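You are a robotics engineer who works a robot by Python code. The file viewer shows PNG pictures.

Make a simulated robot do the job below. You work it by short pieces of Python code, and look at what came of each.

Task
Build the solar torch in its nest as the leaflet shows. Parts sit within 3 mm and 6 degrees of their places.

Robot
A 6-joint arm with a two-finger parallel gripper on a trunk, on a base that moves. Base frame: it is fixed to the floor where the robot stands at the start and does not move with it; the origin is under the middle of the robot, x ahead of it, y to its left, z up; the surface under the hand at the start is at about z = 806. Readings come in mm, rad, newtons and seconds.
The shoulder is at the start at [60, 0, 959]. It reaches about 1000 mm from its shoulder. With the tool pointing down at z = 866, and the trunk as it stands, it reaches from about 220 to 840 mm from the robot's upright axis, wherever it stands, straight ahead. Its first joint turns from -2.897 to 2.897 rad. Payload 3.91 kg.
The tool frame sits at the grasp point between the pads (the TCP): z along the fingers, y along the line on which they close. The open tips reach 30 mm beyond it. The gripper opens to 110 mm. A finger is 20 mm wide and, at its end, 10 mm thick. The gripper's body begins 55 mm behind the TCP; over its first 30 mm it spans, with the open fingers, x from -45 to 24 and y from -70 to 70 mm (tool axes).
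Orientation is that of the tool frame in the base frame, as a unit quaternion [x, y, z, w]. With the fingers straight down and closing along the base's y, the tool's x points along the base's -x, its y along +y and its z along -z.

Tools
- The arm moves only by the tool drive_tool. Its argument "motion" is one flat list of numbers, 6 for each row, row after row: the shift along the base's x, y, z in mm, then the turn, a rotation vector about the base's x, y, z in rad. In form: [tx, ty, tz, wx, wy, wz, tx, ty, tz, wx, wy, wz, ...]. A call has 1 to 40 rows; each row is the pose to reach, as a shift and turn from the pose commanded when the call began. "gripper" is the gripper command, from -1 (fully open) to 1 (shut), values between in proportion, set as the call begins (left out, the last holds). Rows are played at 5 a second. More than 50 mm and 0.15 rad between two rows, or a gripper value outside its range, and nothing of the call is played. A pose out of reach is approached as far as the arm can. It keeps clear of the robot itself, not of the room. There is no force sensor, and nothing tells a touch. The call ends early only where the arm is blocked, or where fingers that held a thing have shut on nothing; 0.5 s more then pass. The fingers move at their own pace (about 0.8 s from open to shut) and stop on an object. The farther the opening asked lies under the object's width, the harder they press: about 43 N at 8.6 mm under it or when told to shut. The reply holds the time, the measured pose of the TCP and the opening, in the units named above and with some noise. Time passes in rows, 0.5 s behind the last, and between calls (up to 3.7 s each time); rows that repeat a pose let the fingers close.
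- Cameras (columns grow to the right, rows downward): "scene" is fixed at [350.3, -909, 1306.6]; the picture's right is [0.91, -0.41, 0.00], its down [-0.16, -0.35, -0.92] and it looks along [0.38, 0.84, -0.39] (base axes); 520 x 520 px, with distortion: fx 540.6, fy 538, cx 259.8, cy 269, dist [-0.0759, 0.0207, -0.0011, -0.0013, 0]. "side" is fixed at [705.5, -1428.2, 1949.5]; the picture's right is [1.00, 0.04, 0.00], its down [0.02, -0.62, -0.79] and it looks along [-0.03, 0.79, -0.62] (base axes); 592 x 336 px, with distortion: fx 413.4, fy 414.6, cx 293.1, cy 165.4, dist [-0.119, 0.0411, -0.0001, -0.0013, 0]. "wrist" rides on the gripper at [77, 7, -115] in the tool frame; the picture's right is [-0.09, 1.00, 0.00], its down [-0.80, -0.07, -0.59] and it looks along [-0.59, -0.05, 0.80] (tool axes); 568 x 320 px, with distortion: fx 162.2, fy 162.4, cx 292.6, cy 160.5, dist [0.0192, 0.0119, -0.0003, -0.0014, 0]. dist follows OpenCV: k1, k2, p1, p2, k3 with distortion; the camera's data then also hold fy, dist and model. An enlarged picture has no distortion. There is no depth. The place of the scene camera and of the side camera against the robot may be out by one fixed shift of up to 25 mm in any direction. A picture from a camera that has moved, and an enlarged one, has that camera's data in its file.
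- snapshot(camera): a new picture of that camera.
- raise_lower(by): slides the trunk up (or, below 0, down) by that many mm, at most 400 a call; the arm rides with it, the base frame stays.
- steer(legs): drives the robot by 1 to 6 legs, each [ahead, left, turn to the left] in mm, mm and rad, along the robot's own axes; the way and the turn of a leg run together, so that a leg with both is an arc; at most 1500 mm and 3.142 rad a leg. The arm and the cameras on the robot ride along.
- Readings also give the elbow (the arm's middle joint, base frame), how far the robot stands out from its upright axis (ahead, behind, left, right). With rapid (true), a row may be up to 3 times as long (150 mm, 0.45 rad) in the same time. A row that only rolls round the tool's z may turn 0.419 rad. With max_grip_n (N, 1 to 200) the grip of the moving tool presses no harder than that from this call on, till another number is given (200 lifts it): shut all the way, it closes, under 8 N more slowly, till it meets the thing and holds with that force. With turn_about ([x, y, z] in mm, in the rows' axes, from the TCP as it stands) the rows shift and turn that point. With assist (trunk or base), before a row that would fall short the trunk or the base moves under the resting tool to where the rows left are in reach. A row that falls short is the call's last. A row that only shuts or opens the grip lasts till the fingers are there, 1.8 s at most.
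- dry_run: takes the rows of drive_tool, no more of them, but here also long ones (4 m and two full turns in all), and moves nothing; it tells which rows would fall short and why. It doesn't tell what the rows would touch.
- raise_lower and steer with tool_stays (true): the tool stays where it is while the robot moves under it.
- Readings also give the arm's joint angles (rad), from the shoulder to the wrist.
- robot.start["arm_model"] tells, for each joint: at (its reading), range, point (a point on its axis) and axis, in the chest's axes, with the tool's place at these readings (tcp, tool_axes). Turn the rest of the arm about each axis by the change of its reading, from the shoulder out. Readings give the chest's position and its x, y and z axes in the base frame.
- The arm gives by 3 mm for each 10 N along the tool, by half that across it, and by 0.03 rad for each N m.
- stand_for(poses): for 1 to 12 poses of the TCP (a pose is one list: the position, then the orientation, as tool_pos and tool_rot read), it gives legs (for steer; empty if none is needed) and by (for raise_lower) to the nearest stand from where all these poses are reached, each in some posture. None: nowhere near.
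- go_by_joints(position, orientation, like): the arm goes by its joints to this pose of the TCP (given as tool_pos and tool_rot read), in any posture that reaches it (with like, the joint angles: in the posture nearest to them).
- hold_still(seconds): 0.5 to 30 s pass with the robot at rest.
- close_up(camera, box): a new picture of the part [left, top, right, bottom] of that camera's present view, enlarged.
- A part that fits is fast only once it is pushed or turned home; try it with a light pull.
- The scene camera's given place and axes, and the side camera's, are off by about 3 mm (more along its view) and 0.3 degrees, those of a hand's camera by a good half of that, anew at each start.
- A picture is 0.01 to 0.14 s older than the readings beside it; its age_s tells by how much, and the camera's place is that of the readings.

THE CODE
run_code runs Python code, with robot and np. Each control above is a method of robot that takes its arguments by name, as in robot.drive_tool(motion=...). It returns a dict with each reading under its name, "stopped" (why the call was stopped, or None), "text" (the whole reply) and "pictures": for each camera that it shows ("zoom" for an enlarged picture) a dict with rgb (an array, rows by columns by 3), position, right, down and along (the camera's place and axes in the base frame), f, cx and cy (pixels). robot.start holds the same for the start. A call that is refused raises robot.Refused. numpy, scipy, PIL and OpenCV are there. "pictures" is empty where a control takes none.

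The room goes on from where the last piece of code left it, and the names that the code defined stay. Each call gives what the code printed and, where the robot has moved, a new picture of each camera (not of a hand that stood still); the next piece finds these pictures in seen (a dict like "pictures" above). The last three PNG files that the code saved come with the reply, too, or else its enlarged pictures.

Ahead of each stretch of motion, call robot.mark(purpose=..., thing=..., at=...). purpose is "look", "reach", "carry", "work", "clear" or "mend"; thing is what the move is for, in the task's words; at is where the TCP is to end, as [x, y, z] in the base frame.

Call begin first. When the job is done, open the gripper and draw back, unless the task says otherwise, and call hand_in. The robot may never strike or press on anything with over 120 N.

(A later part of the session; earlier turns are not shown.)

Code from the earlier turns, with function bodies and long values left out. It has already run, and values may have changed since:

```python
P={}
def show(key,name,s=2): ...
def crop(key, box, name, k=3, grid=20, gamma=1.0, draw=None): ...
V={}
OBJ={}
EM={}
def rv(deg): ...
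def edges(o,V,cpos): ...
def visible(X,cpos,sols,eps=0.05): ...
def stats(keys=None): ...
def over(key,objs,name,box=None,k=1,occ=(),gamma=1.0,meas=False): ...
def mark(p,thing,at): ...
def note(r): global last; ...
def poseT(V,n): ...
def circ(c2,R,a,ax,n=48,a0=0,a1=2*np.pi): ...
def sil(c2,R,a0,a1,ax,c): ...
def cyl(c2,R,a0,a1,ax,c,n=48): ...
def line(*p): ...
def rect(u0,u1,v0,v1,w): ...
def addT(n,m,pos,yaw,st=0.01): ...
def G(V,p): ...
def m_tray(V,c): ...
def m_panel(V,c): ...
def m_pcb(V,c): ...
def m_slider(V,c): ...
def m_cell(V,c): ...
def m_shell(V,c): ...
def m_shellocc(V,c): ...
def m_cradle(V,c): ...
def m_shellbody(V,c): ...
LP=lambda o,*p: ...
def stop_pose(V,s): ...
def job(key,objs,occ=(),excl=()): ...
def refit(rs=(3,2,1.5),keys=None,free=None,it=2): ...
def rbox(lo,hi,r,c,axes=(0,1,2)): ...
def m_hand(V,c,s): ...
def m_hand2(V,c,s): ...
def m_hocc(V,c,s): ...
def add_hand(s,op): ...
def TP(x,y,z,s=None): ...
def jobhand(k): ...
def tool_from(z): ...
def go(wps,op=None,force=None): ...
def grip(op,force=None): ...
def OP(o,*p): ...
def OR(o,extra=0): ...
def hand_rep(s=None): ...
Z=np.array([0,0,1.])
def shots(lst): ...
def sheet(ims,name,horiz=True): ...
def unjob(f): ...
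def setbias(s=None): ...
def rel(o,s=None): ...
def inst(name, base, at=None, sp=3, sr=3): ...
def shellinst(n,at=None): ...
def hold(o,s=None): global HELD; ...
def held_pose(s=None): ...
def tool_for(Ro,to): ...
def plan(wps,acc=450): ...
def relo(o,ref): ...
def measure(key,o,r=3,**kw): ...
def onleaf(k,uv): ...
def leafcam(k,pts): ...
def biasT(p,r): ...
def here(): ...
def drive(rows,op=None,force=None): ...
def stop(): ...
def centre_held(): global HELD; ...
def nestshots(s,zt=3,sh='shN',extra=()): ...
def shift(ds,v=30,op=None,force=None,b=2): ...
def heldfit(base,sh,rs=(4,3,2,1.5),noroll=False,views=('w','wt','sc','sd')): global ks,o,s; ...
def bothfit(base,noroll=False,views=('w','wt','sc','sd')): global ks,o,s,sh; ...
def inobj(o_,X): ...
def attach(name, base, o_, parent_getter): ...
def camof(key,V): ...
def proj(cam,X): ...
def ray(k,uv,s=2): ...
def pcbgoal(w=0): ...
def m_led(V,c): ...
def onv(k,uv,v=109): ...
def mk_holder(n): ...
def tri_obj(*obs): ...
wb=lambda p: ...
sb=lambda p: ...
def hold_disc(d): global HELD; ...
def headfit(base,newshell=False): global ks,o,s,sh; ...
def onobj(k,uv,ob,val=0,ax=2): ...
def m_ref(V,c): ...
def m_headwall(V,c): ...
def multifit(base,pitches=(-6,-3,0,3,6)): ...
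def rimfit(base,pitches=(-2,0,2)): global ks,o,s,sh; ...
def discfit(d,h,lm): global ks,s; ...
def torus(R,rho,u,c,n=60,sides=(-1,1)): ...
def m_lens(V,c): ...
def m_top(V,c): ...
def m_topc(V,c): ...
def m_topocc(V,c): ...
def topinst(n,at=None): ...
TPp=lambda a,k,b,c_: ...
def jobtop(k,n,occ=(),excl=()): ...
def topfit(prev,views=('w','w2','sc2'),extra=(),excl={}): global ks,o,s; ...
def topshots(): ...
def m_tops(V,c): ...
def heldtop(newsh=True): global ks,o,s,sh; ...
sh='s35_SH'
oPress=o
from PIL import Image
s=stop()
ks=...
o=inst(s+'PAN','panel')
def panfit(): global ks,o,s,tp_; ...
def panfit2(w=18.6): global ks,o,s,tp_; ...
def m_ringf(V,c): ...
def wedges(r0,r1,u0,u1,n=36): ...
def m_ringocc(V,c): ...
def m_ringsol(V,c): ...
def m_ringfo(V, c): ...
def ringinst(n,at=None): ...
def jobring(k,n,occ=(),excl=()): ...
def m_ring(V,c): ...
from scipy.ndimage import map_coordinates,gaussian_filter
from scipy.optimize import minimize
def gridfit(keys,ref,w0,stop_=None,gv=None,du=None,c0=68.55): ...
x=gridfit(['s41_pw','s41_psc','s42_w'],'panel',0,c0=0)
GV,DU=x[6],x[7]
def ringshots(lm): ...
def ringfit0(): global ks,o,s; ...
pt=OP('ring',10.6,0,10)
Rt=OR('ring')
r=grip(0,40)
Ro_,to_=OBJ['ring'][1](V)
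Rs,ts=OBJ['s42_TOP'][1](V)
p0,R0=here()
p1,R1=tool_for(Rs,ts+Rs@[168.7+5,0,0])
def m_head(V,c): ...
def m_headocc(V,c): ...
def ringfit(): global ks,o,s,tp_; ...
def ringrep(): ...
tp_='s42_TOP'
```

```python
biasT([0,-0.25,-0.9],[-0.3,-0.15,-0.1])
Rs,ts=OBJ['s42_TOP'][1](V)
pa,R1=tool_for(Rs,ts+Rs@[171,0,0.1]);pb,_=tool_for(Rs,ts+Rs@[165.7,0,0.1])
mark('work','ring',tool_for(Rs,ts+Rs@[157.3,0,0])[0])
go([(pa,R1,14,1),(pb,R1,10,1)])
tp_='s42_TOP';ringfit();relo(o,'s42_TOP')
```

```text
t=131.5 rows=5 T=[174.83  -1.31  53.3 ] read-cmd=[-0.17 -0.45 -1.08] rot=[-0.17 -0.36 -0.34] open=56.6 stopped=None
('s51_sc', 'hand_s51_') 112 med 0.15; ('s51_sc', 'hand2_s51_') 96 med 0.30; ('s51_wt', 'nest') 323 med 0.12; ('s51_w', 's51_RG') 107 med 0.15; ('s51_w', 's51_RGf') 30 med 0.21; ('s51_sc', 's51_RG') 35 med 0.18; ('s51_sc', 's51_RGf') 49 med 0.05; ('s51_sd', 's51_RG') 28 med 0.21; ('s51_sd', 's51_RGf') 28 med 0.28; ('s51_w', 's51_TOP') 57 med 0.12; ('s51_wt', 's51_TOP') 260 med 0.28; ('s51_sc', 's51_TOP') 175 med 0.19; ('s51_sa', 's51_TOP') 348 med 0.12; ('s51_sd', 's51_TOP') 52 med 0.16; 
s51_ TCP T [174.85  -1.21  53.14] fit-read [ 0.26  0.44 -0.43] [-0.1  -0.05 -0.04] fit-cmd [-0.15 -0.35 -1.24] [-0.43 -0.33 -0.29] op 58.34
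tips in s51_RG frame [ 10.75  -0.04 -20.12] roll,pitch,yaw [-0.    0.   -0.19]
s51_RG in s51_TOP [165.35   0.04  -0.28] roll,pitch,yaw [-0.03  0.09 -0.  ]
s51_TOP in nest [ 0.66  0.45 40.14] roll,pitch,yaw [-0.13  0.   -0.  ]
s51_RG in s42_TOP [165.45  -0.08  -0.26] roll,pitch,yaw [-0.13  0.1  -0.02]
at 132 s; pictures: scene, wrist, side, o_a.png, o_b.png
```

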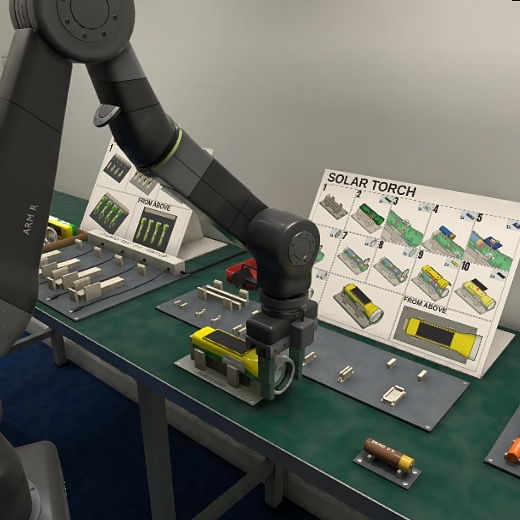

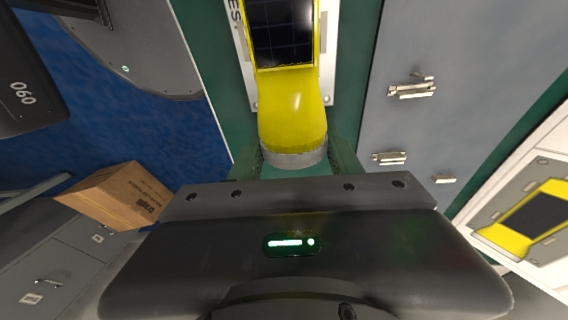

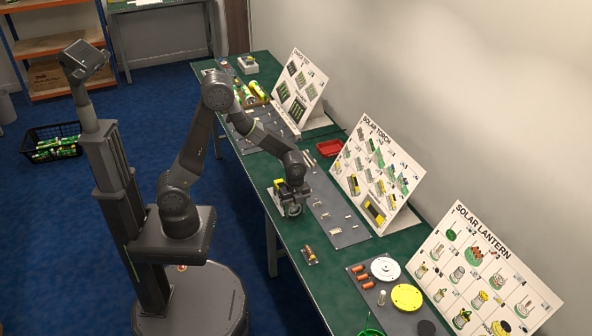

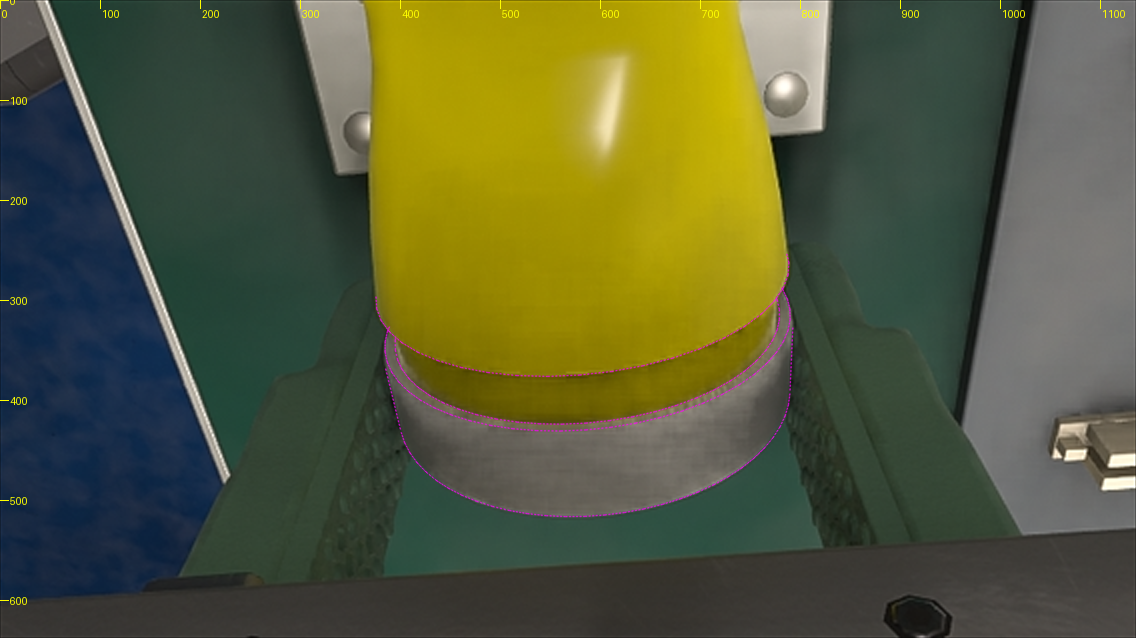

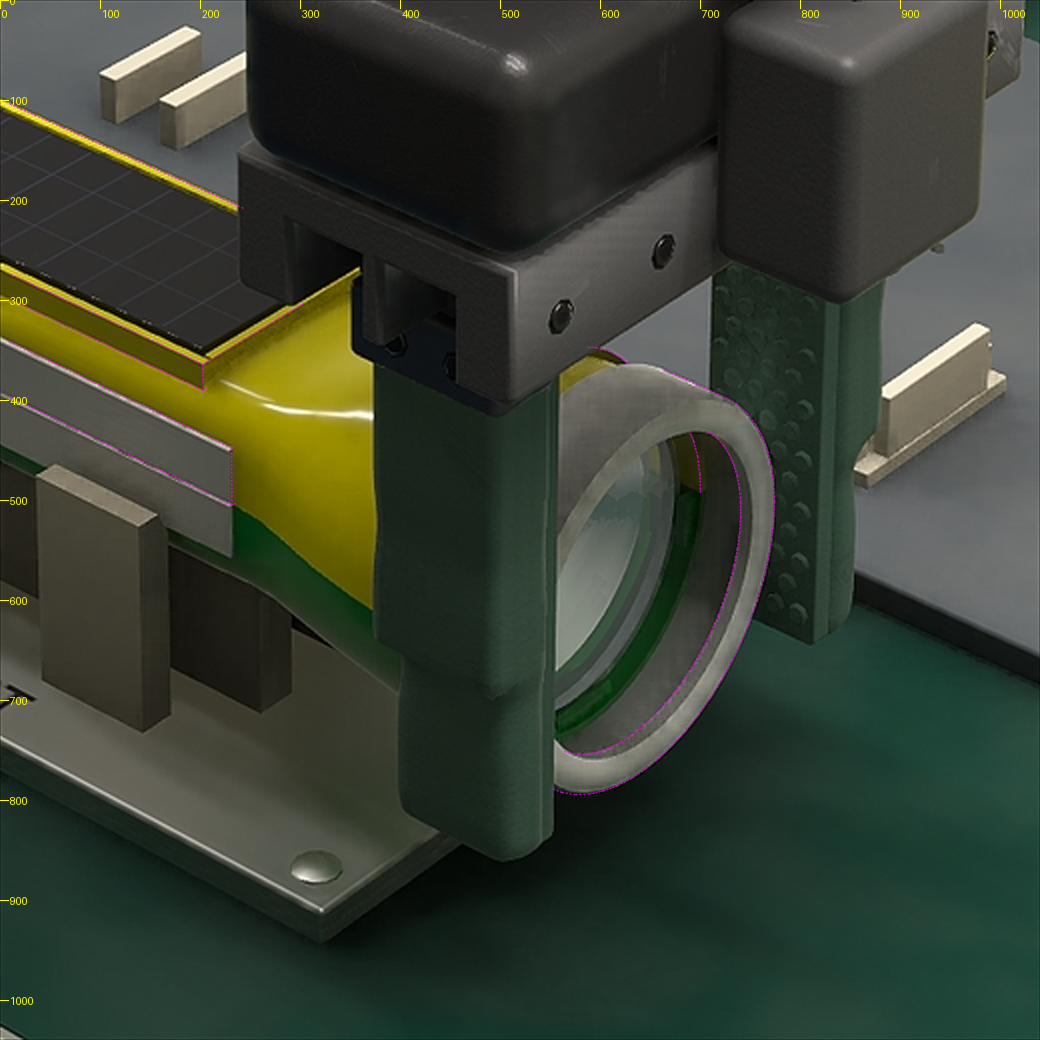

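```python
ax=OBJ['s42_TOP'][1](V)[0][:,0]
mark('work','ring',here()[0]-ax*8.3)
shift(-ax*11.3+Z*0.2,10)
tp_='s42_TOP';ringfit()
```

```text
t=133.2 rows=7 T=[166.12  -0.11  54.1 ] read-cmd=[ 2.42  0.74 -0.47] rot=[-0.04 -0.14 -0.18] open=56.6 stopped=None
('s52_sc', 'hand_s52_') 111 med 0.18; ('s52_sc', 'hand2_s52_') 94 med 0.33; ('s52_wt', 'nest') 316 med 0.22; ('s52_w', 's52_RG') 64 med 0.11; ('s52_w', 's52_RGf') 27 med 0.18; ('s52_sc', 's52_RG') 38 med 0.16; ('s52_sc', 's52_RGf') 50 med 0.10; ('s52_sd', 's52_RG') 32 med 0.20; ('s52_sd', 's52_RGf') 29 med 0.21; ('s52_w', 's52_TOP') 72 med 0.31; ('s52_wt', 's52_TOP') 259 med 0.51; ('s52_sc', 's52_TOP') 200 med 0.08; ('s52_sa', 's52_TOP') 330 med 0.11; ('s52_sd', 's52_TOP') 44 med 0.37; 
s52_ TCP T [166.77  -1.27  53.17] fit-read [ 0.36  0.72 -0.58] [-0.17 -0.14 -0.01] fit-cmd [ 3.07 -0.41 -1.41] [-0.21 -0.42 -0.18] op 58.24
tips in s52_RG frame [ 10.83   0.04 -20.3 ] roll,pitch,yaw [-0.01  0.08  0.01]
s52_RG in s52_TOP [157.8    0.31  -0.54] roll,pitch,yaw [-0.08  0.18  0.2 ]
s52_TOP in nest [ 0.04  0.88 39.87] roll,pitch,yaw [ 0.15 -0.26 -0.29]
at 133 s; pictures: scene, wrist, side, o_a.png, o_b.png
```

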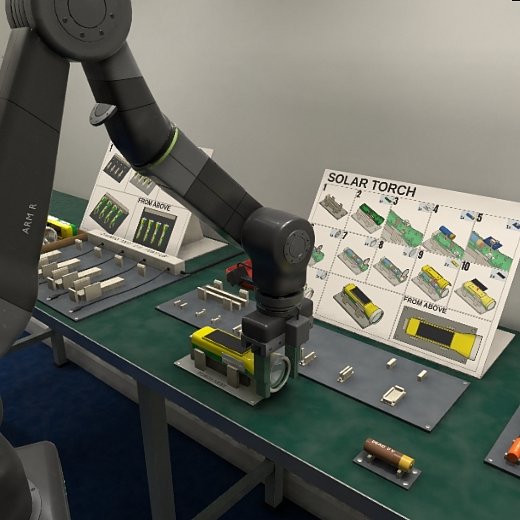

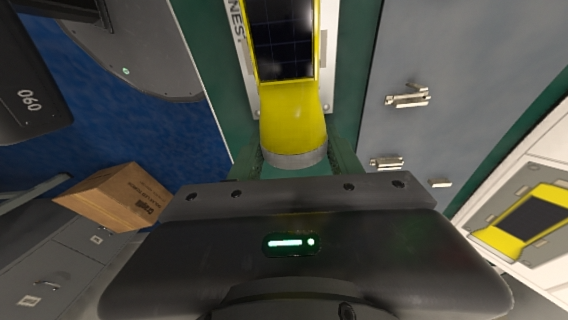

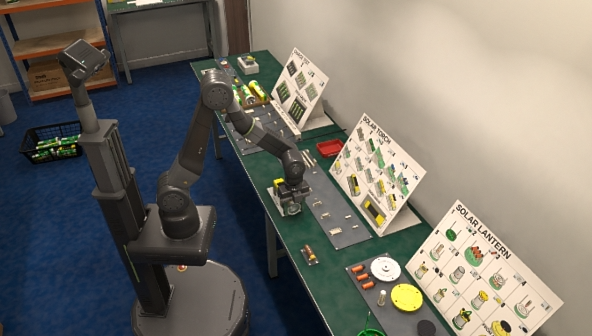

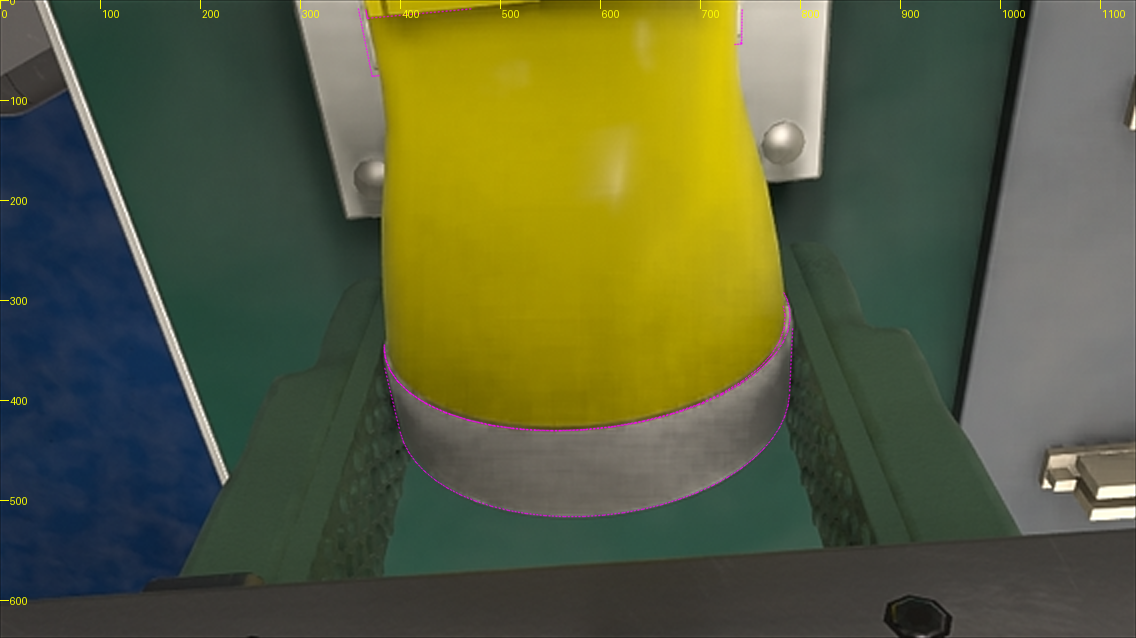

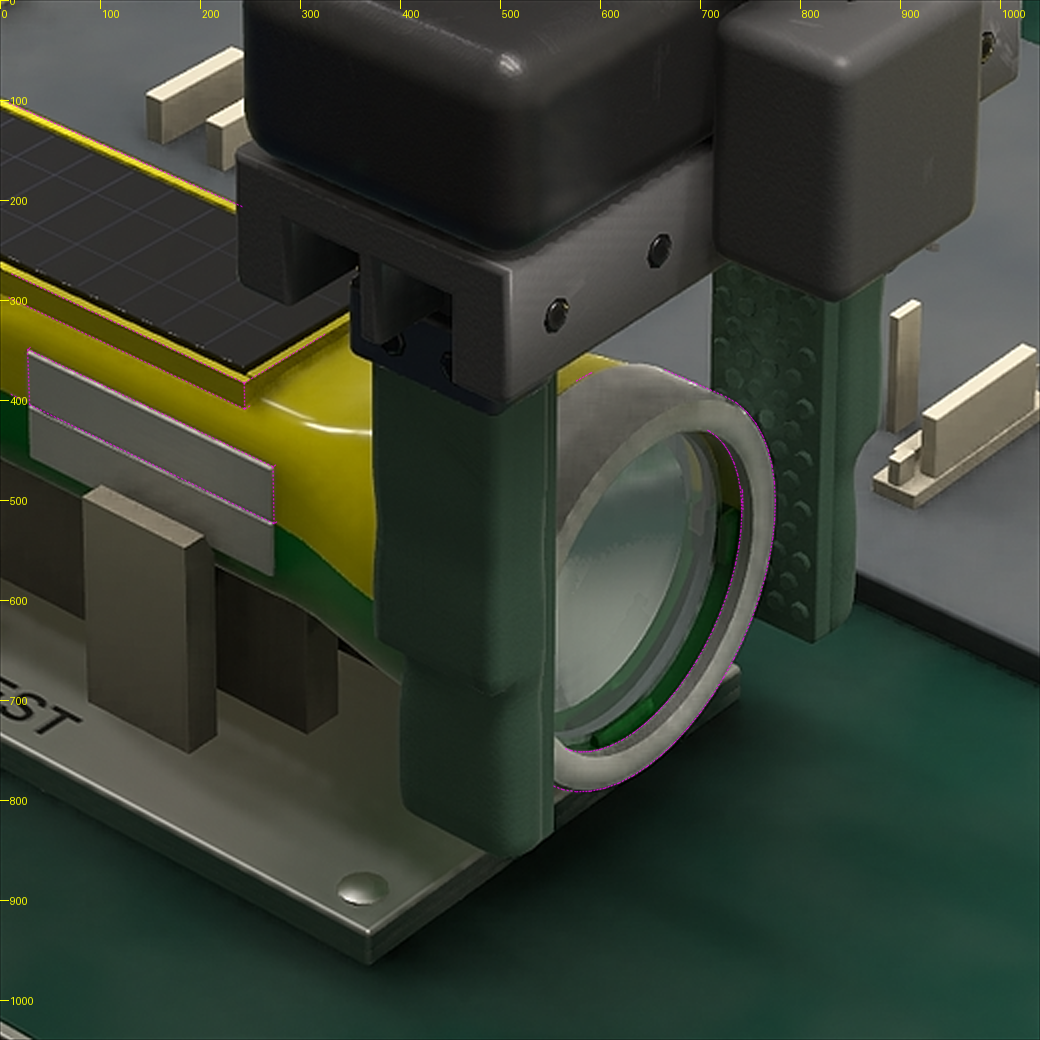

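```python
mark('work','ring',here()[0]+ax*5.2)
shift(ax*5.2+Z*0.2,10)
Rs,ts=OBJ['s42_TOP'][1](V);topinst('tmpTOP',(Rs,ts+ax*1.4));tp_='tmpTOP';ringfit()
crop(s+'sa',(120,220,520,620),'o_c.png',2)
```

```text
t=134.2 rows=4 T=[168.74  -1.34  52.9 ] read-cmd=[-0.16 -0.48 -1.88] rot=[ 0.08 -0.33  0.23] open=56.6 stopped=None
('s53_sc', 'hand_s53_') 110 med 0.17; ('s53_sc', 'hand2_s53_') 95 med 0.28; ('s53_wt', 'nest') 318 med 0.17; ('s53_w', 's53_RG') 65 med 0.12; ('s53_w', 's53_RGf') 27 med 0.21; ('s53_sc', 's53_RG') 38 med 0.16; ('s53_sc', 's53_RGf') 49 med 0.10; ('s53_sd', 's53_RG') 30 med 0.22; ('s53_sd', 's53_RGf') 28 med 0.14; ('s53_w', 's53_TOP') 65 med 0.12; ('s53_wt', 's53_TOP') 193 med 0.81; ('s53_sc', 's53_TOP') 192 med 0.12; ('s53_sa', 's53_TOP') 342 med 0.16; ('s53_sd', 's53_TOP') 44 med 0.59; 
s53_ TCP T [168.73  -1.43  53.31] fit-read [ 0.64  0.51 -0.2 ] [-0.09 -0.11  0.01] fit-cmd [-0.17 -0.58 -1.47] [-0.03 -0.3   0.19] op 58.23
tips in s53_RG frame [ 10.82   0.01 -20.23] roll,pitch,yaw [ 0.    0.04 -0.05]
s53_RG in s53_TOP [157.64   0.34  -0.76] roll,pitch,yaw [-0.36  0.8   0.51]
s53_TOP in nest [ 2.16  0.36 38.93] roll,pitch,yaw [ 0.59 -0.72 -0.17]
at 134 s; pictures: scene, wrist, side, o_a.png, o_b.png, o_c.png
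```

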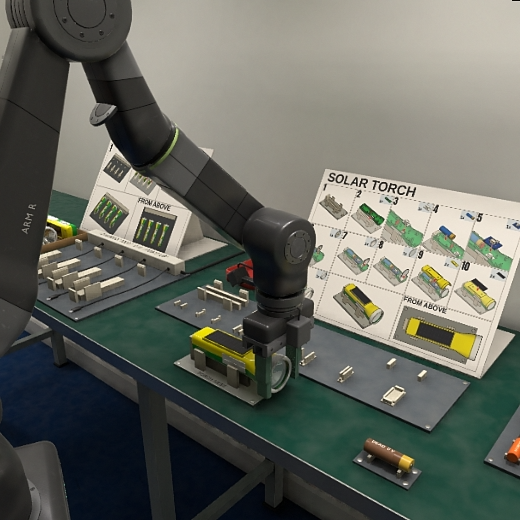

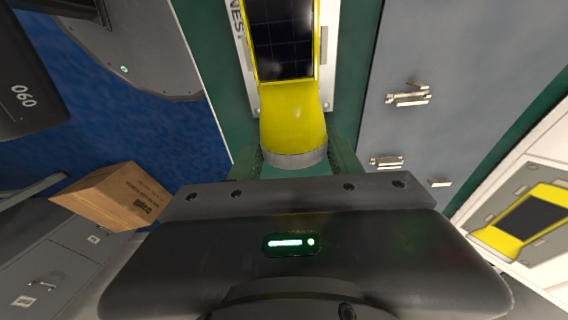

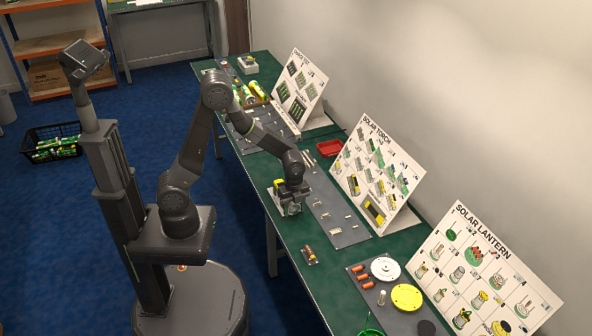

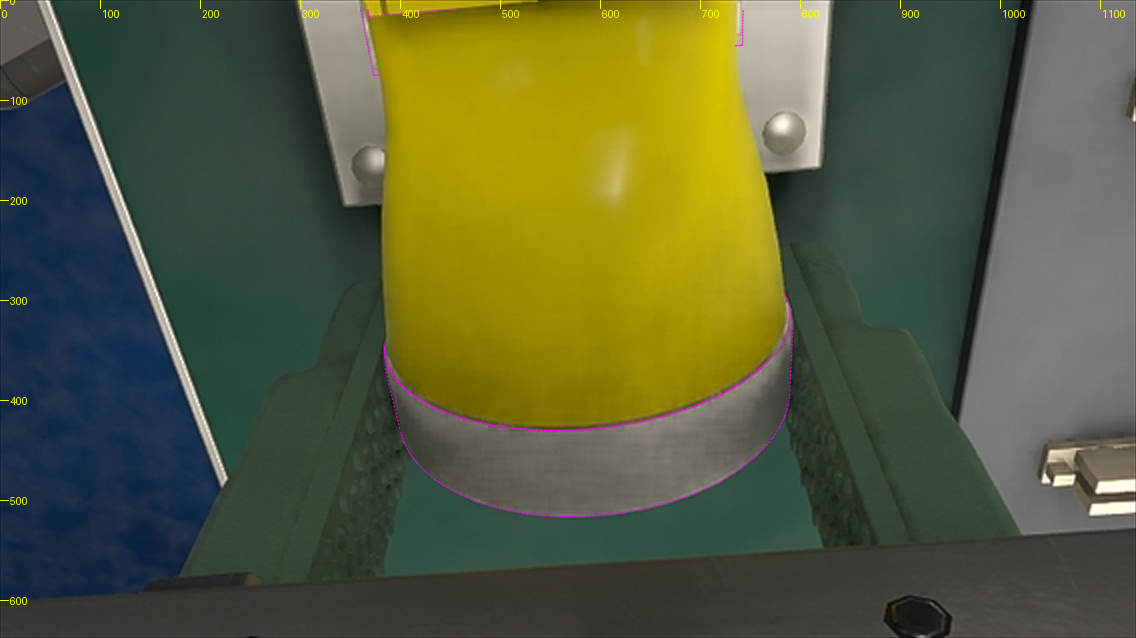

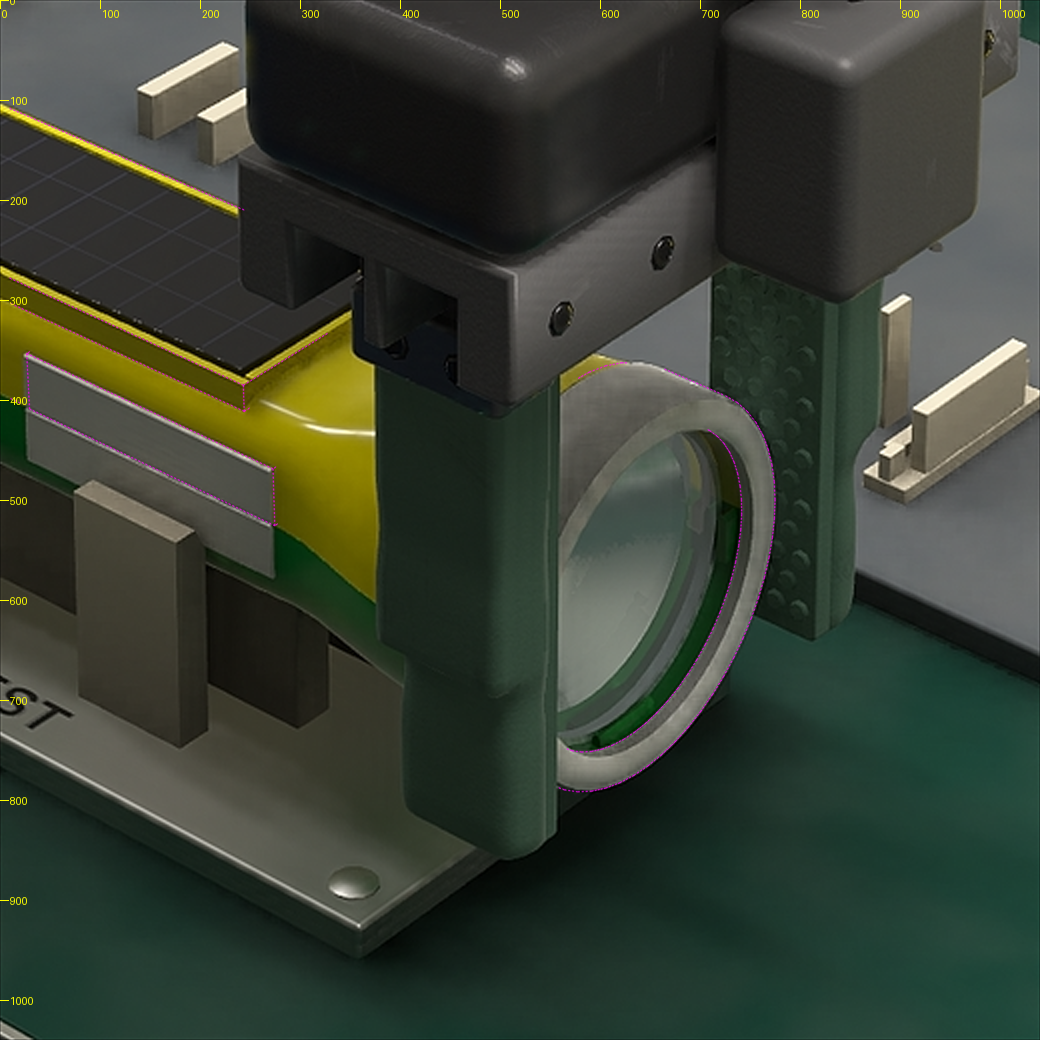

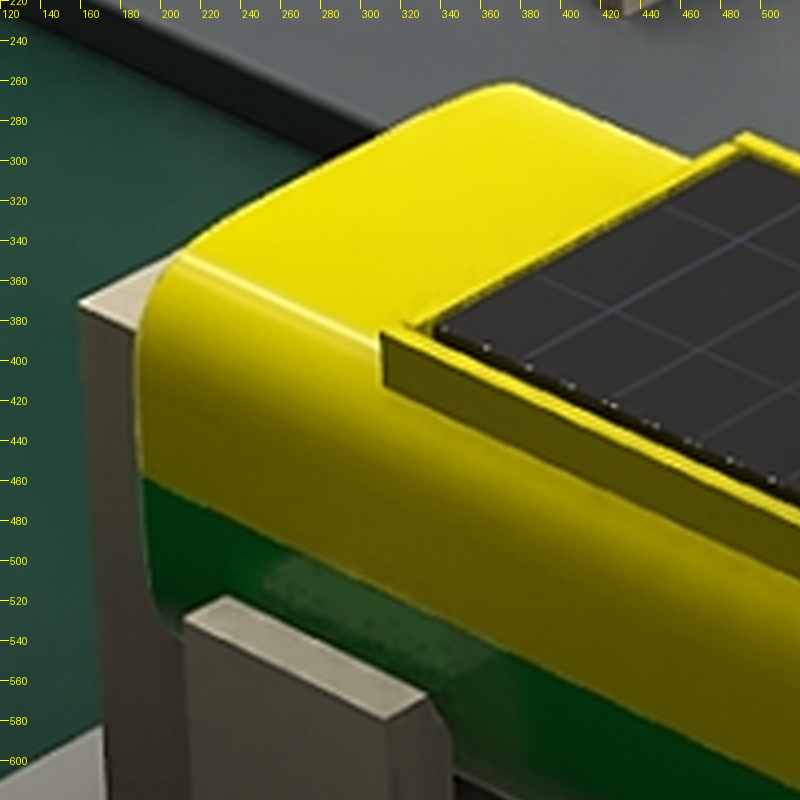

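```python
mark('work','ring',here()[0]-ax*2.0)
shift(-ax*2.0,8)
p0,R0=here();pe=p0+ax*45+Z*150
mark('clear','ring',pe)
grip(80)
go([(p0+ax*14+Z*45,R0,110,25),(pe,R0,180,2)],op=110)
s=stop();tp_=topinst(s+'TOP',OBJ[oPress][1](V));OBJ[tp_+'h']=(m_headocc,OBJ[tp_][1]);Rs,ts=OBJ[tp_][1](V);o=ringinst(s+'RG',(Rs,ts+Rs@[157.9,0,0]))
ks=shots([('w','wrist',OP(tp_,125,0,0),3.0),('sc','scene',TP(0,0,4),5.5),('sa','scene',OP(tp_,50,0,0),6),('sb','scene',OP(tp_,135,0,0),6),('sd','side',OP(tp_,90,0,0),6)])
jobhand(s+'sc');job(s+'w',['nest'],['hbig_'+s,sh+'body',tp_+'occ',tp_,o+'sol'])
refit((12,8,5,3),keys=ks,free=[s+'.'])
for k in('w','sb','sd'): jobring(s+k,o,['hocc_'+s,tp_+'occ',tp_+'h'])
for k in('w','sa','sb','sd'): job(s+k,[tp_],['hocc_'+s,tp_+'occ',o+'sol'])
refit((3,2,1.5,1.5),keys=ks,free=[s]);stats([k for k in EM if k[0] in ks]);relo(tp_,'nest');relo(o,tp_)
gridfit([s+'w',s+'sa',s+'sb'],tp_,18.9,gv=GV,du=DU)
shots([('all','scene',OP(tp_,95,0,0),4.2)]);show(s+'all','o_a.png');show(s+'w','o_b.png');show(s+'sd','o_c.png')
```

```text
t=134.8 rows=2 T=[167.17  -0.94  53.6 ] read-cmd=[ 0.27 -0.08 -1.18] rot=[ 0.08 -0.33  0.23] open=56.6 stopped=None
t=135.7 rows=1 T=[167.14  -1.47  54.  ] read-cmd=[ 0.24 -0.62 -0.78] rot=[ 0.08 -0.33  0.23] open=79.6 stopped=None
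t=137.8 rows=9 T=[211.9   -0.61 203.9 ] read-cmd=[-0.    0.24 -0.88] rot=[ 0.02 -0.24  0.23] open=109.8 stopped=None
('s54_sc', 'hand_s54_') 175 med 0.14; ('s54_sc', 'hand2_s54_') 85 med 0.20; ('s54_w', 'nest') 163 med 0.10; ('s54_w', 's54_RG') 44 med 0.20; ('s54_w', 's54_RGf') 29 med 0.07; ('s54_sb', 's54_RG') 75 med 0.15; ('s54_sb', 's54_RGf') 57 med 0.12; ('s54_sd', 's54_RG') 35 med 0.17; ('s54_sd', 's54_RGf') 29 med 0.14; ('s54_w', 's54_TOP') 105 med 0.41; ('s54_sa', 's54_TOP') 384 med 0.13; ('s54_sb', 's54_TOP') 304 med 0.15; ('s54_sd', 's54_TOP') 115 med 0.37; 
s54_TOP in nest [ 0.16 -0.6  40.21] roll,pitch,yaw [ 0.   -0.07  0.32]
s54_RG in s54_TOP [157.79   0.23  -0.42] roll,pitch,yaw [-0.02  0.34  0.12]
['s54_w', 's54_sa', 's54_sb'] [-0.04 -0.03 18.97 -0.09  0.04 -0.07  5.5   8.3 ] -7.54
at 138 s; pictures: scene, wrist, side, o_a.png, o_b.png, o_c.png
```

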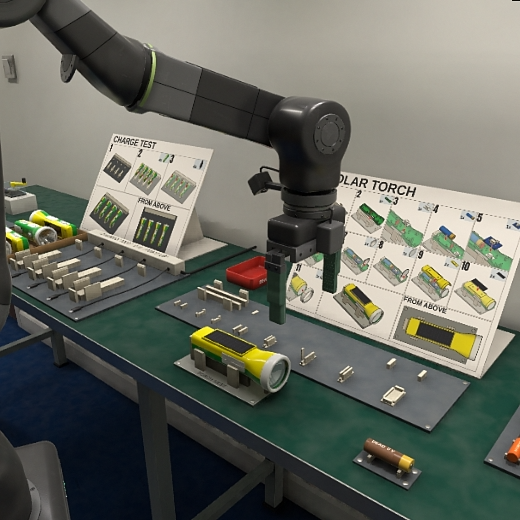

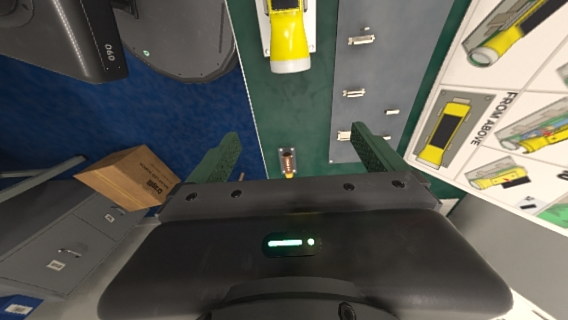

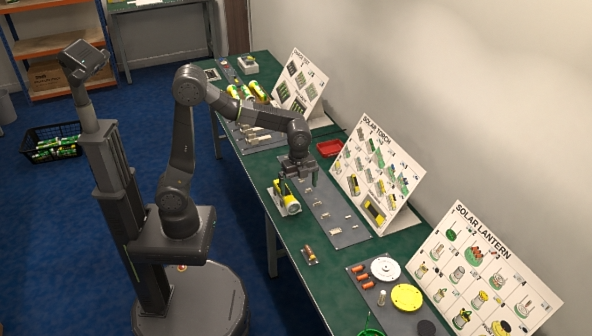

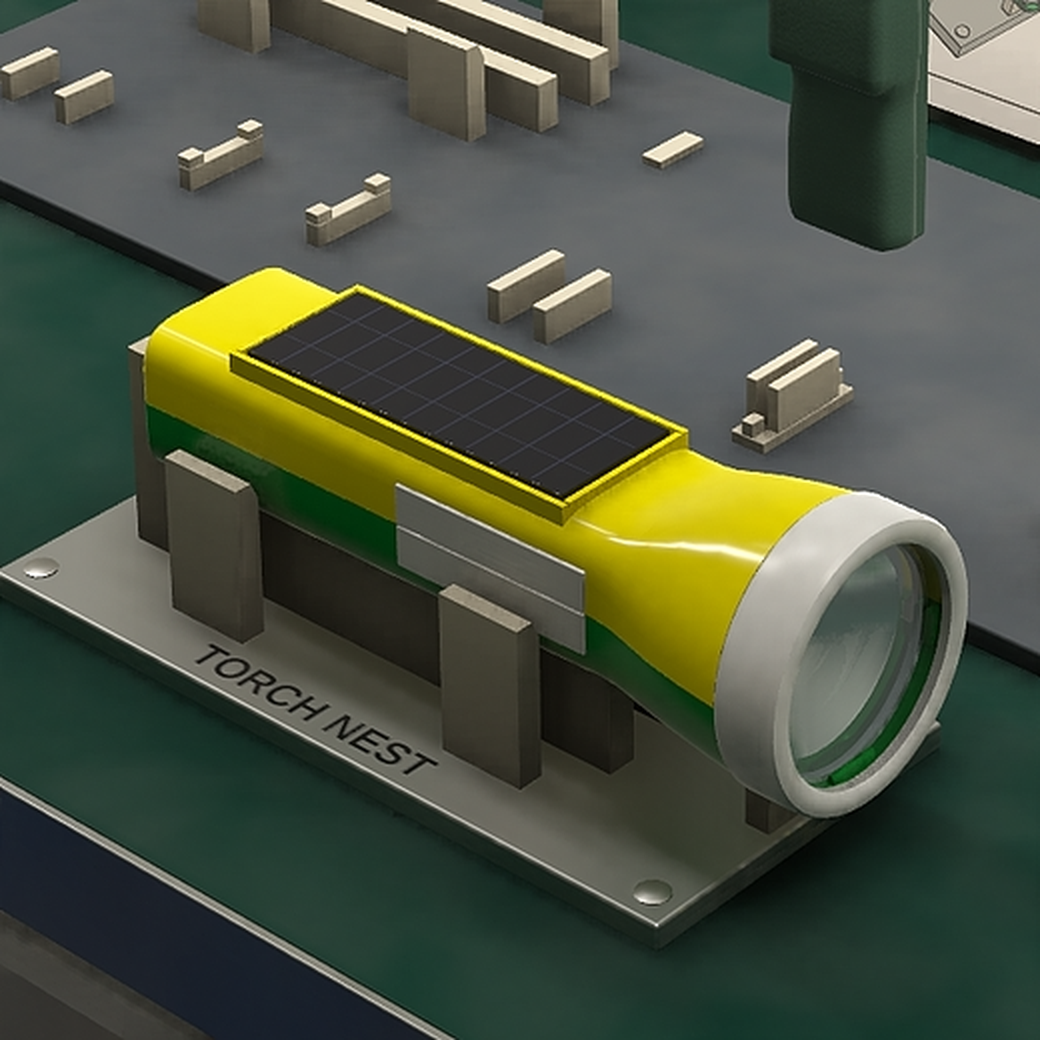

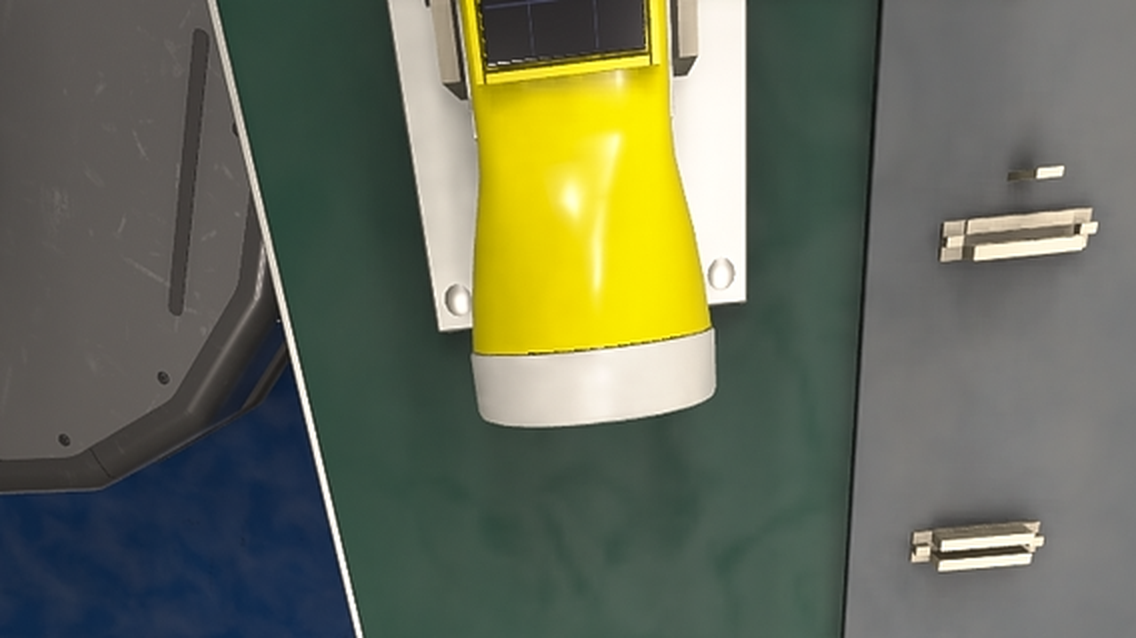

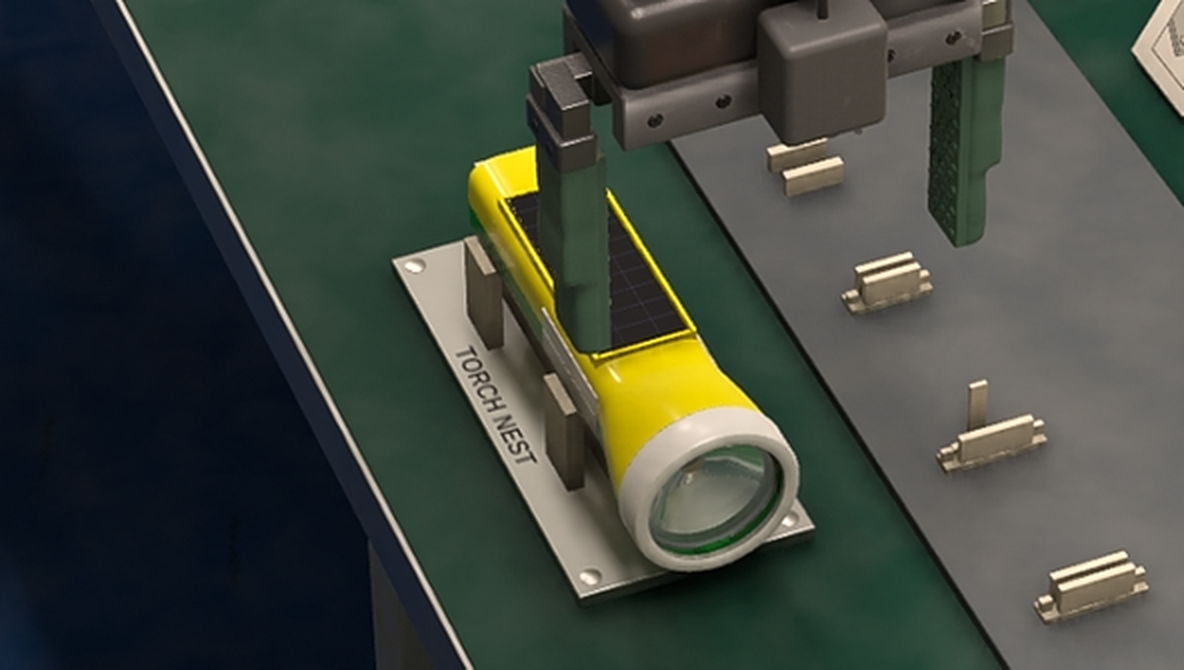

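```python
for cam,f in(('scene','o_a.png'),('side','o_b.png')):
    a=robot.start['pictures'][cam]['rgb'];b=robot.snapshot(camera=cam)['pictures'][cam]['rgb']
    im=np.concatenate([a,b],1 if cam=='scene' else 0);Image.fromarray(im).resize((int(im.shape[1]*1.6),int(im.shape[0]*1.6)),Image.LANCZOS).save(f)
```

```text
at 138 s; pictures: o_a.png, o_b.png
```

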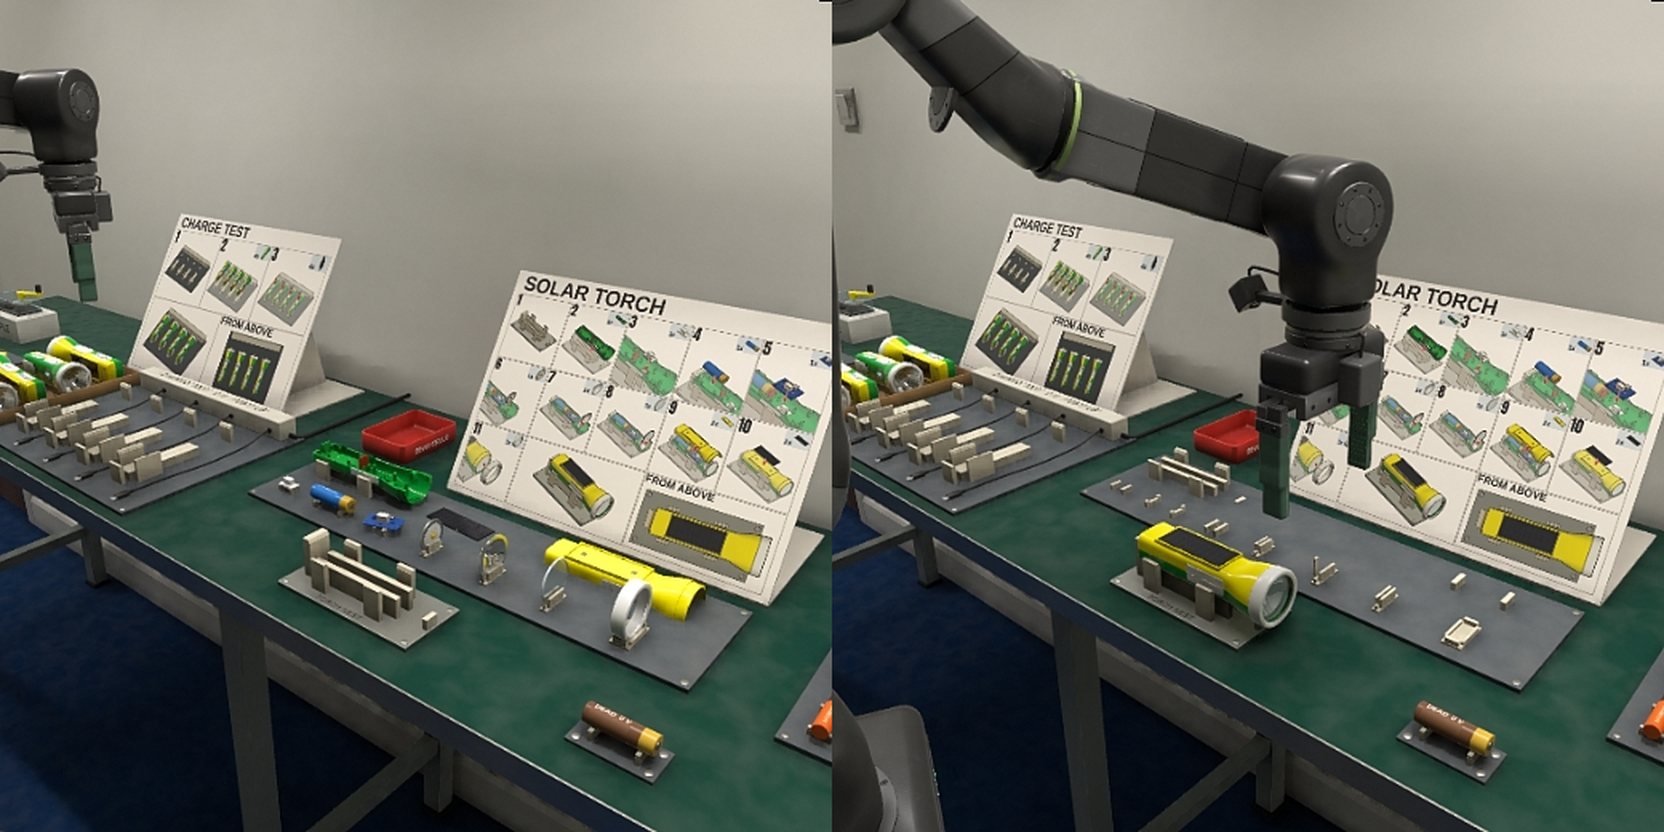

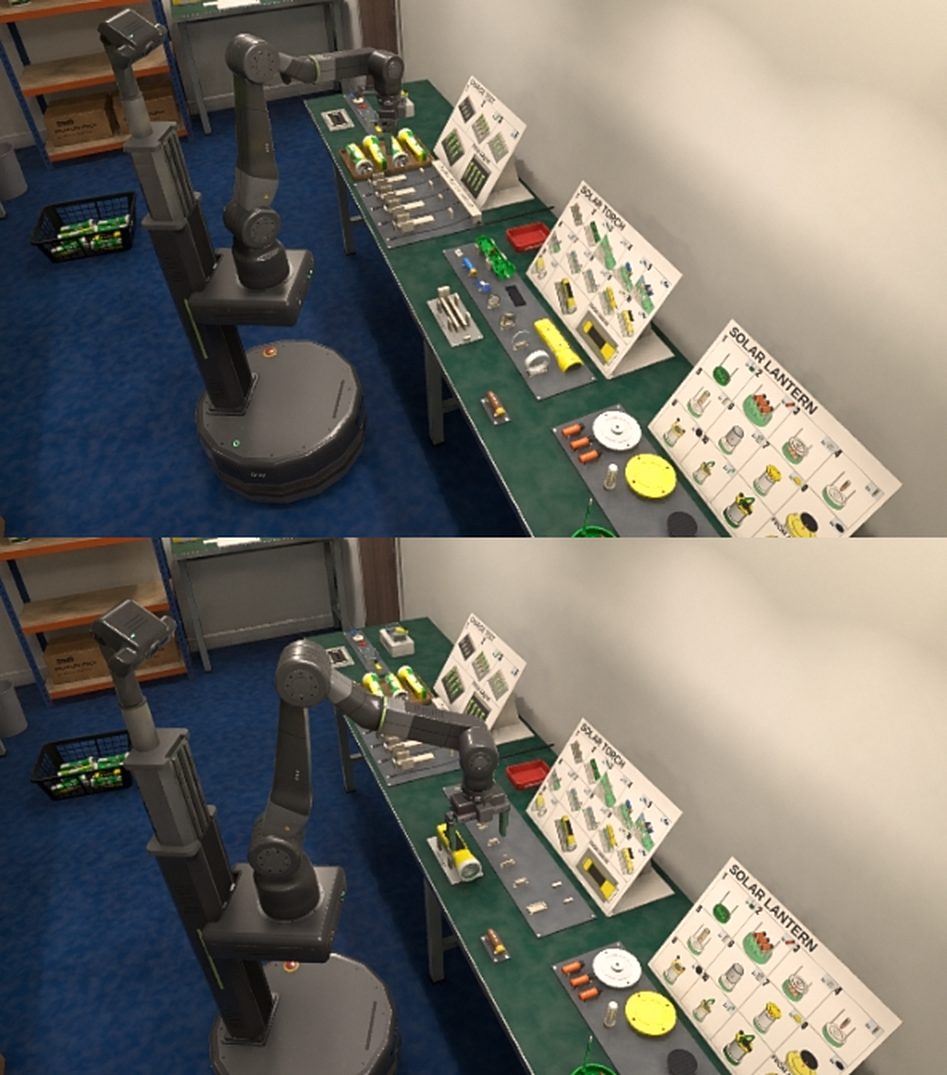

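Request:
hand_in()

```text
Handed in.
```

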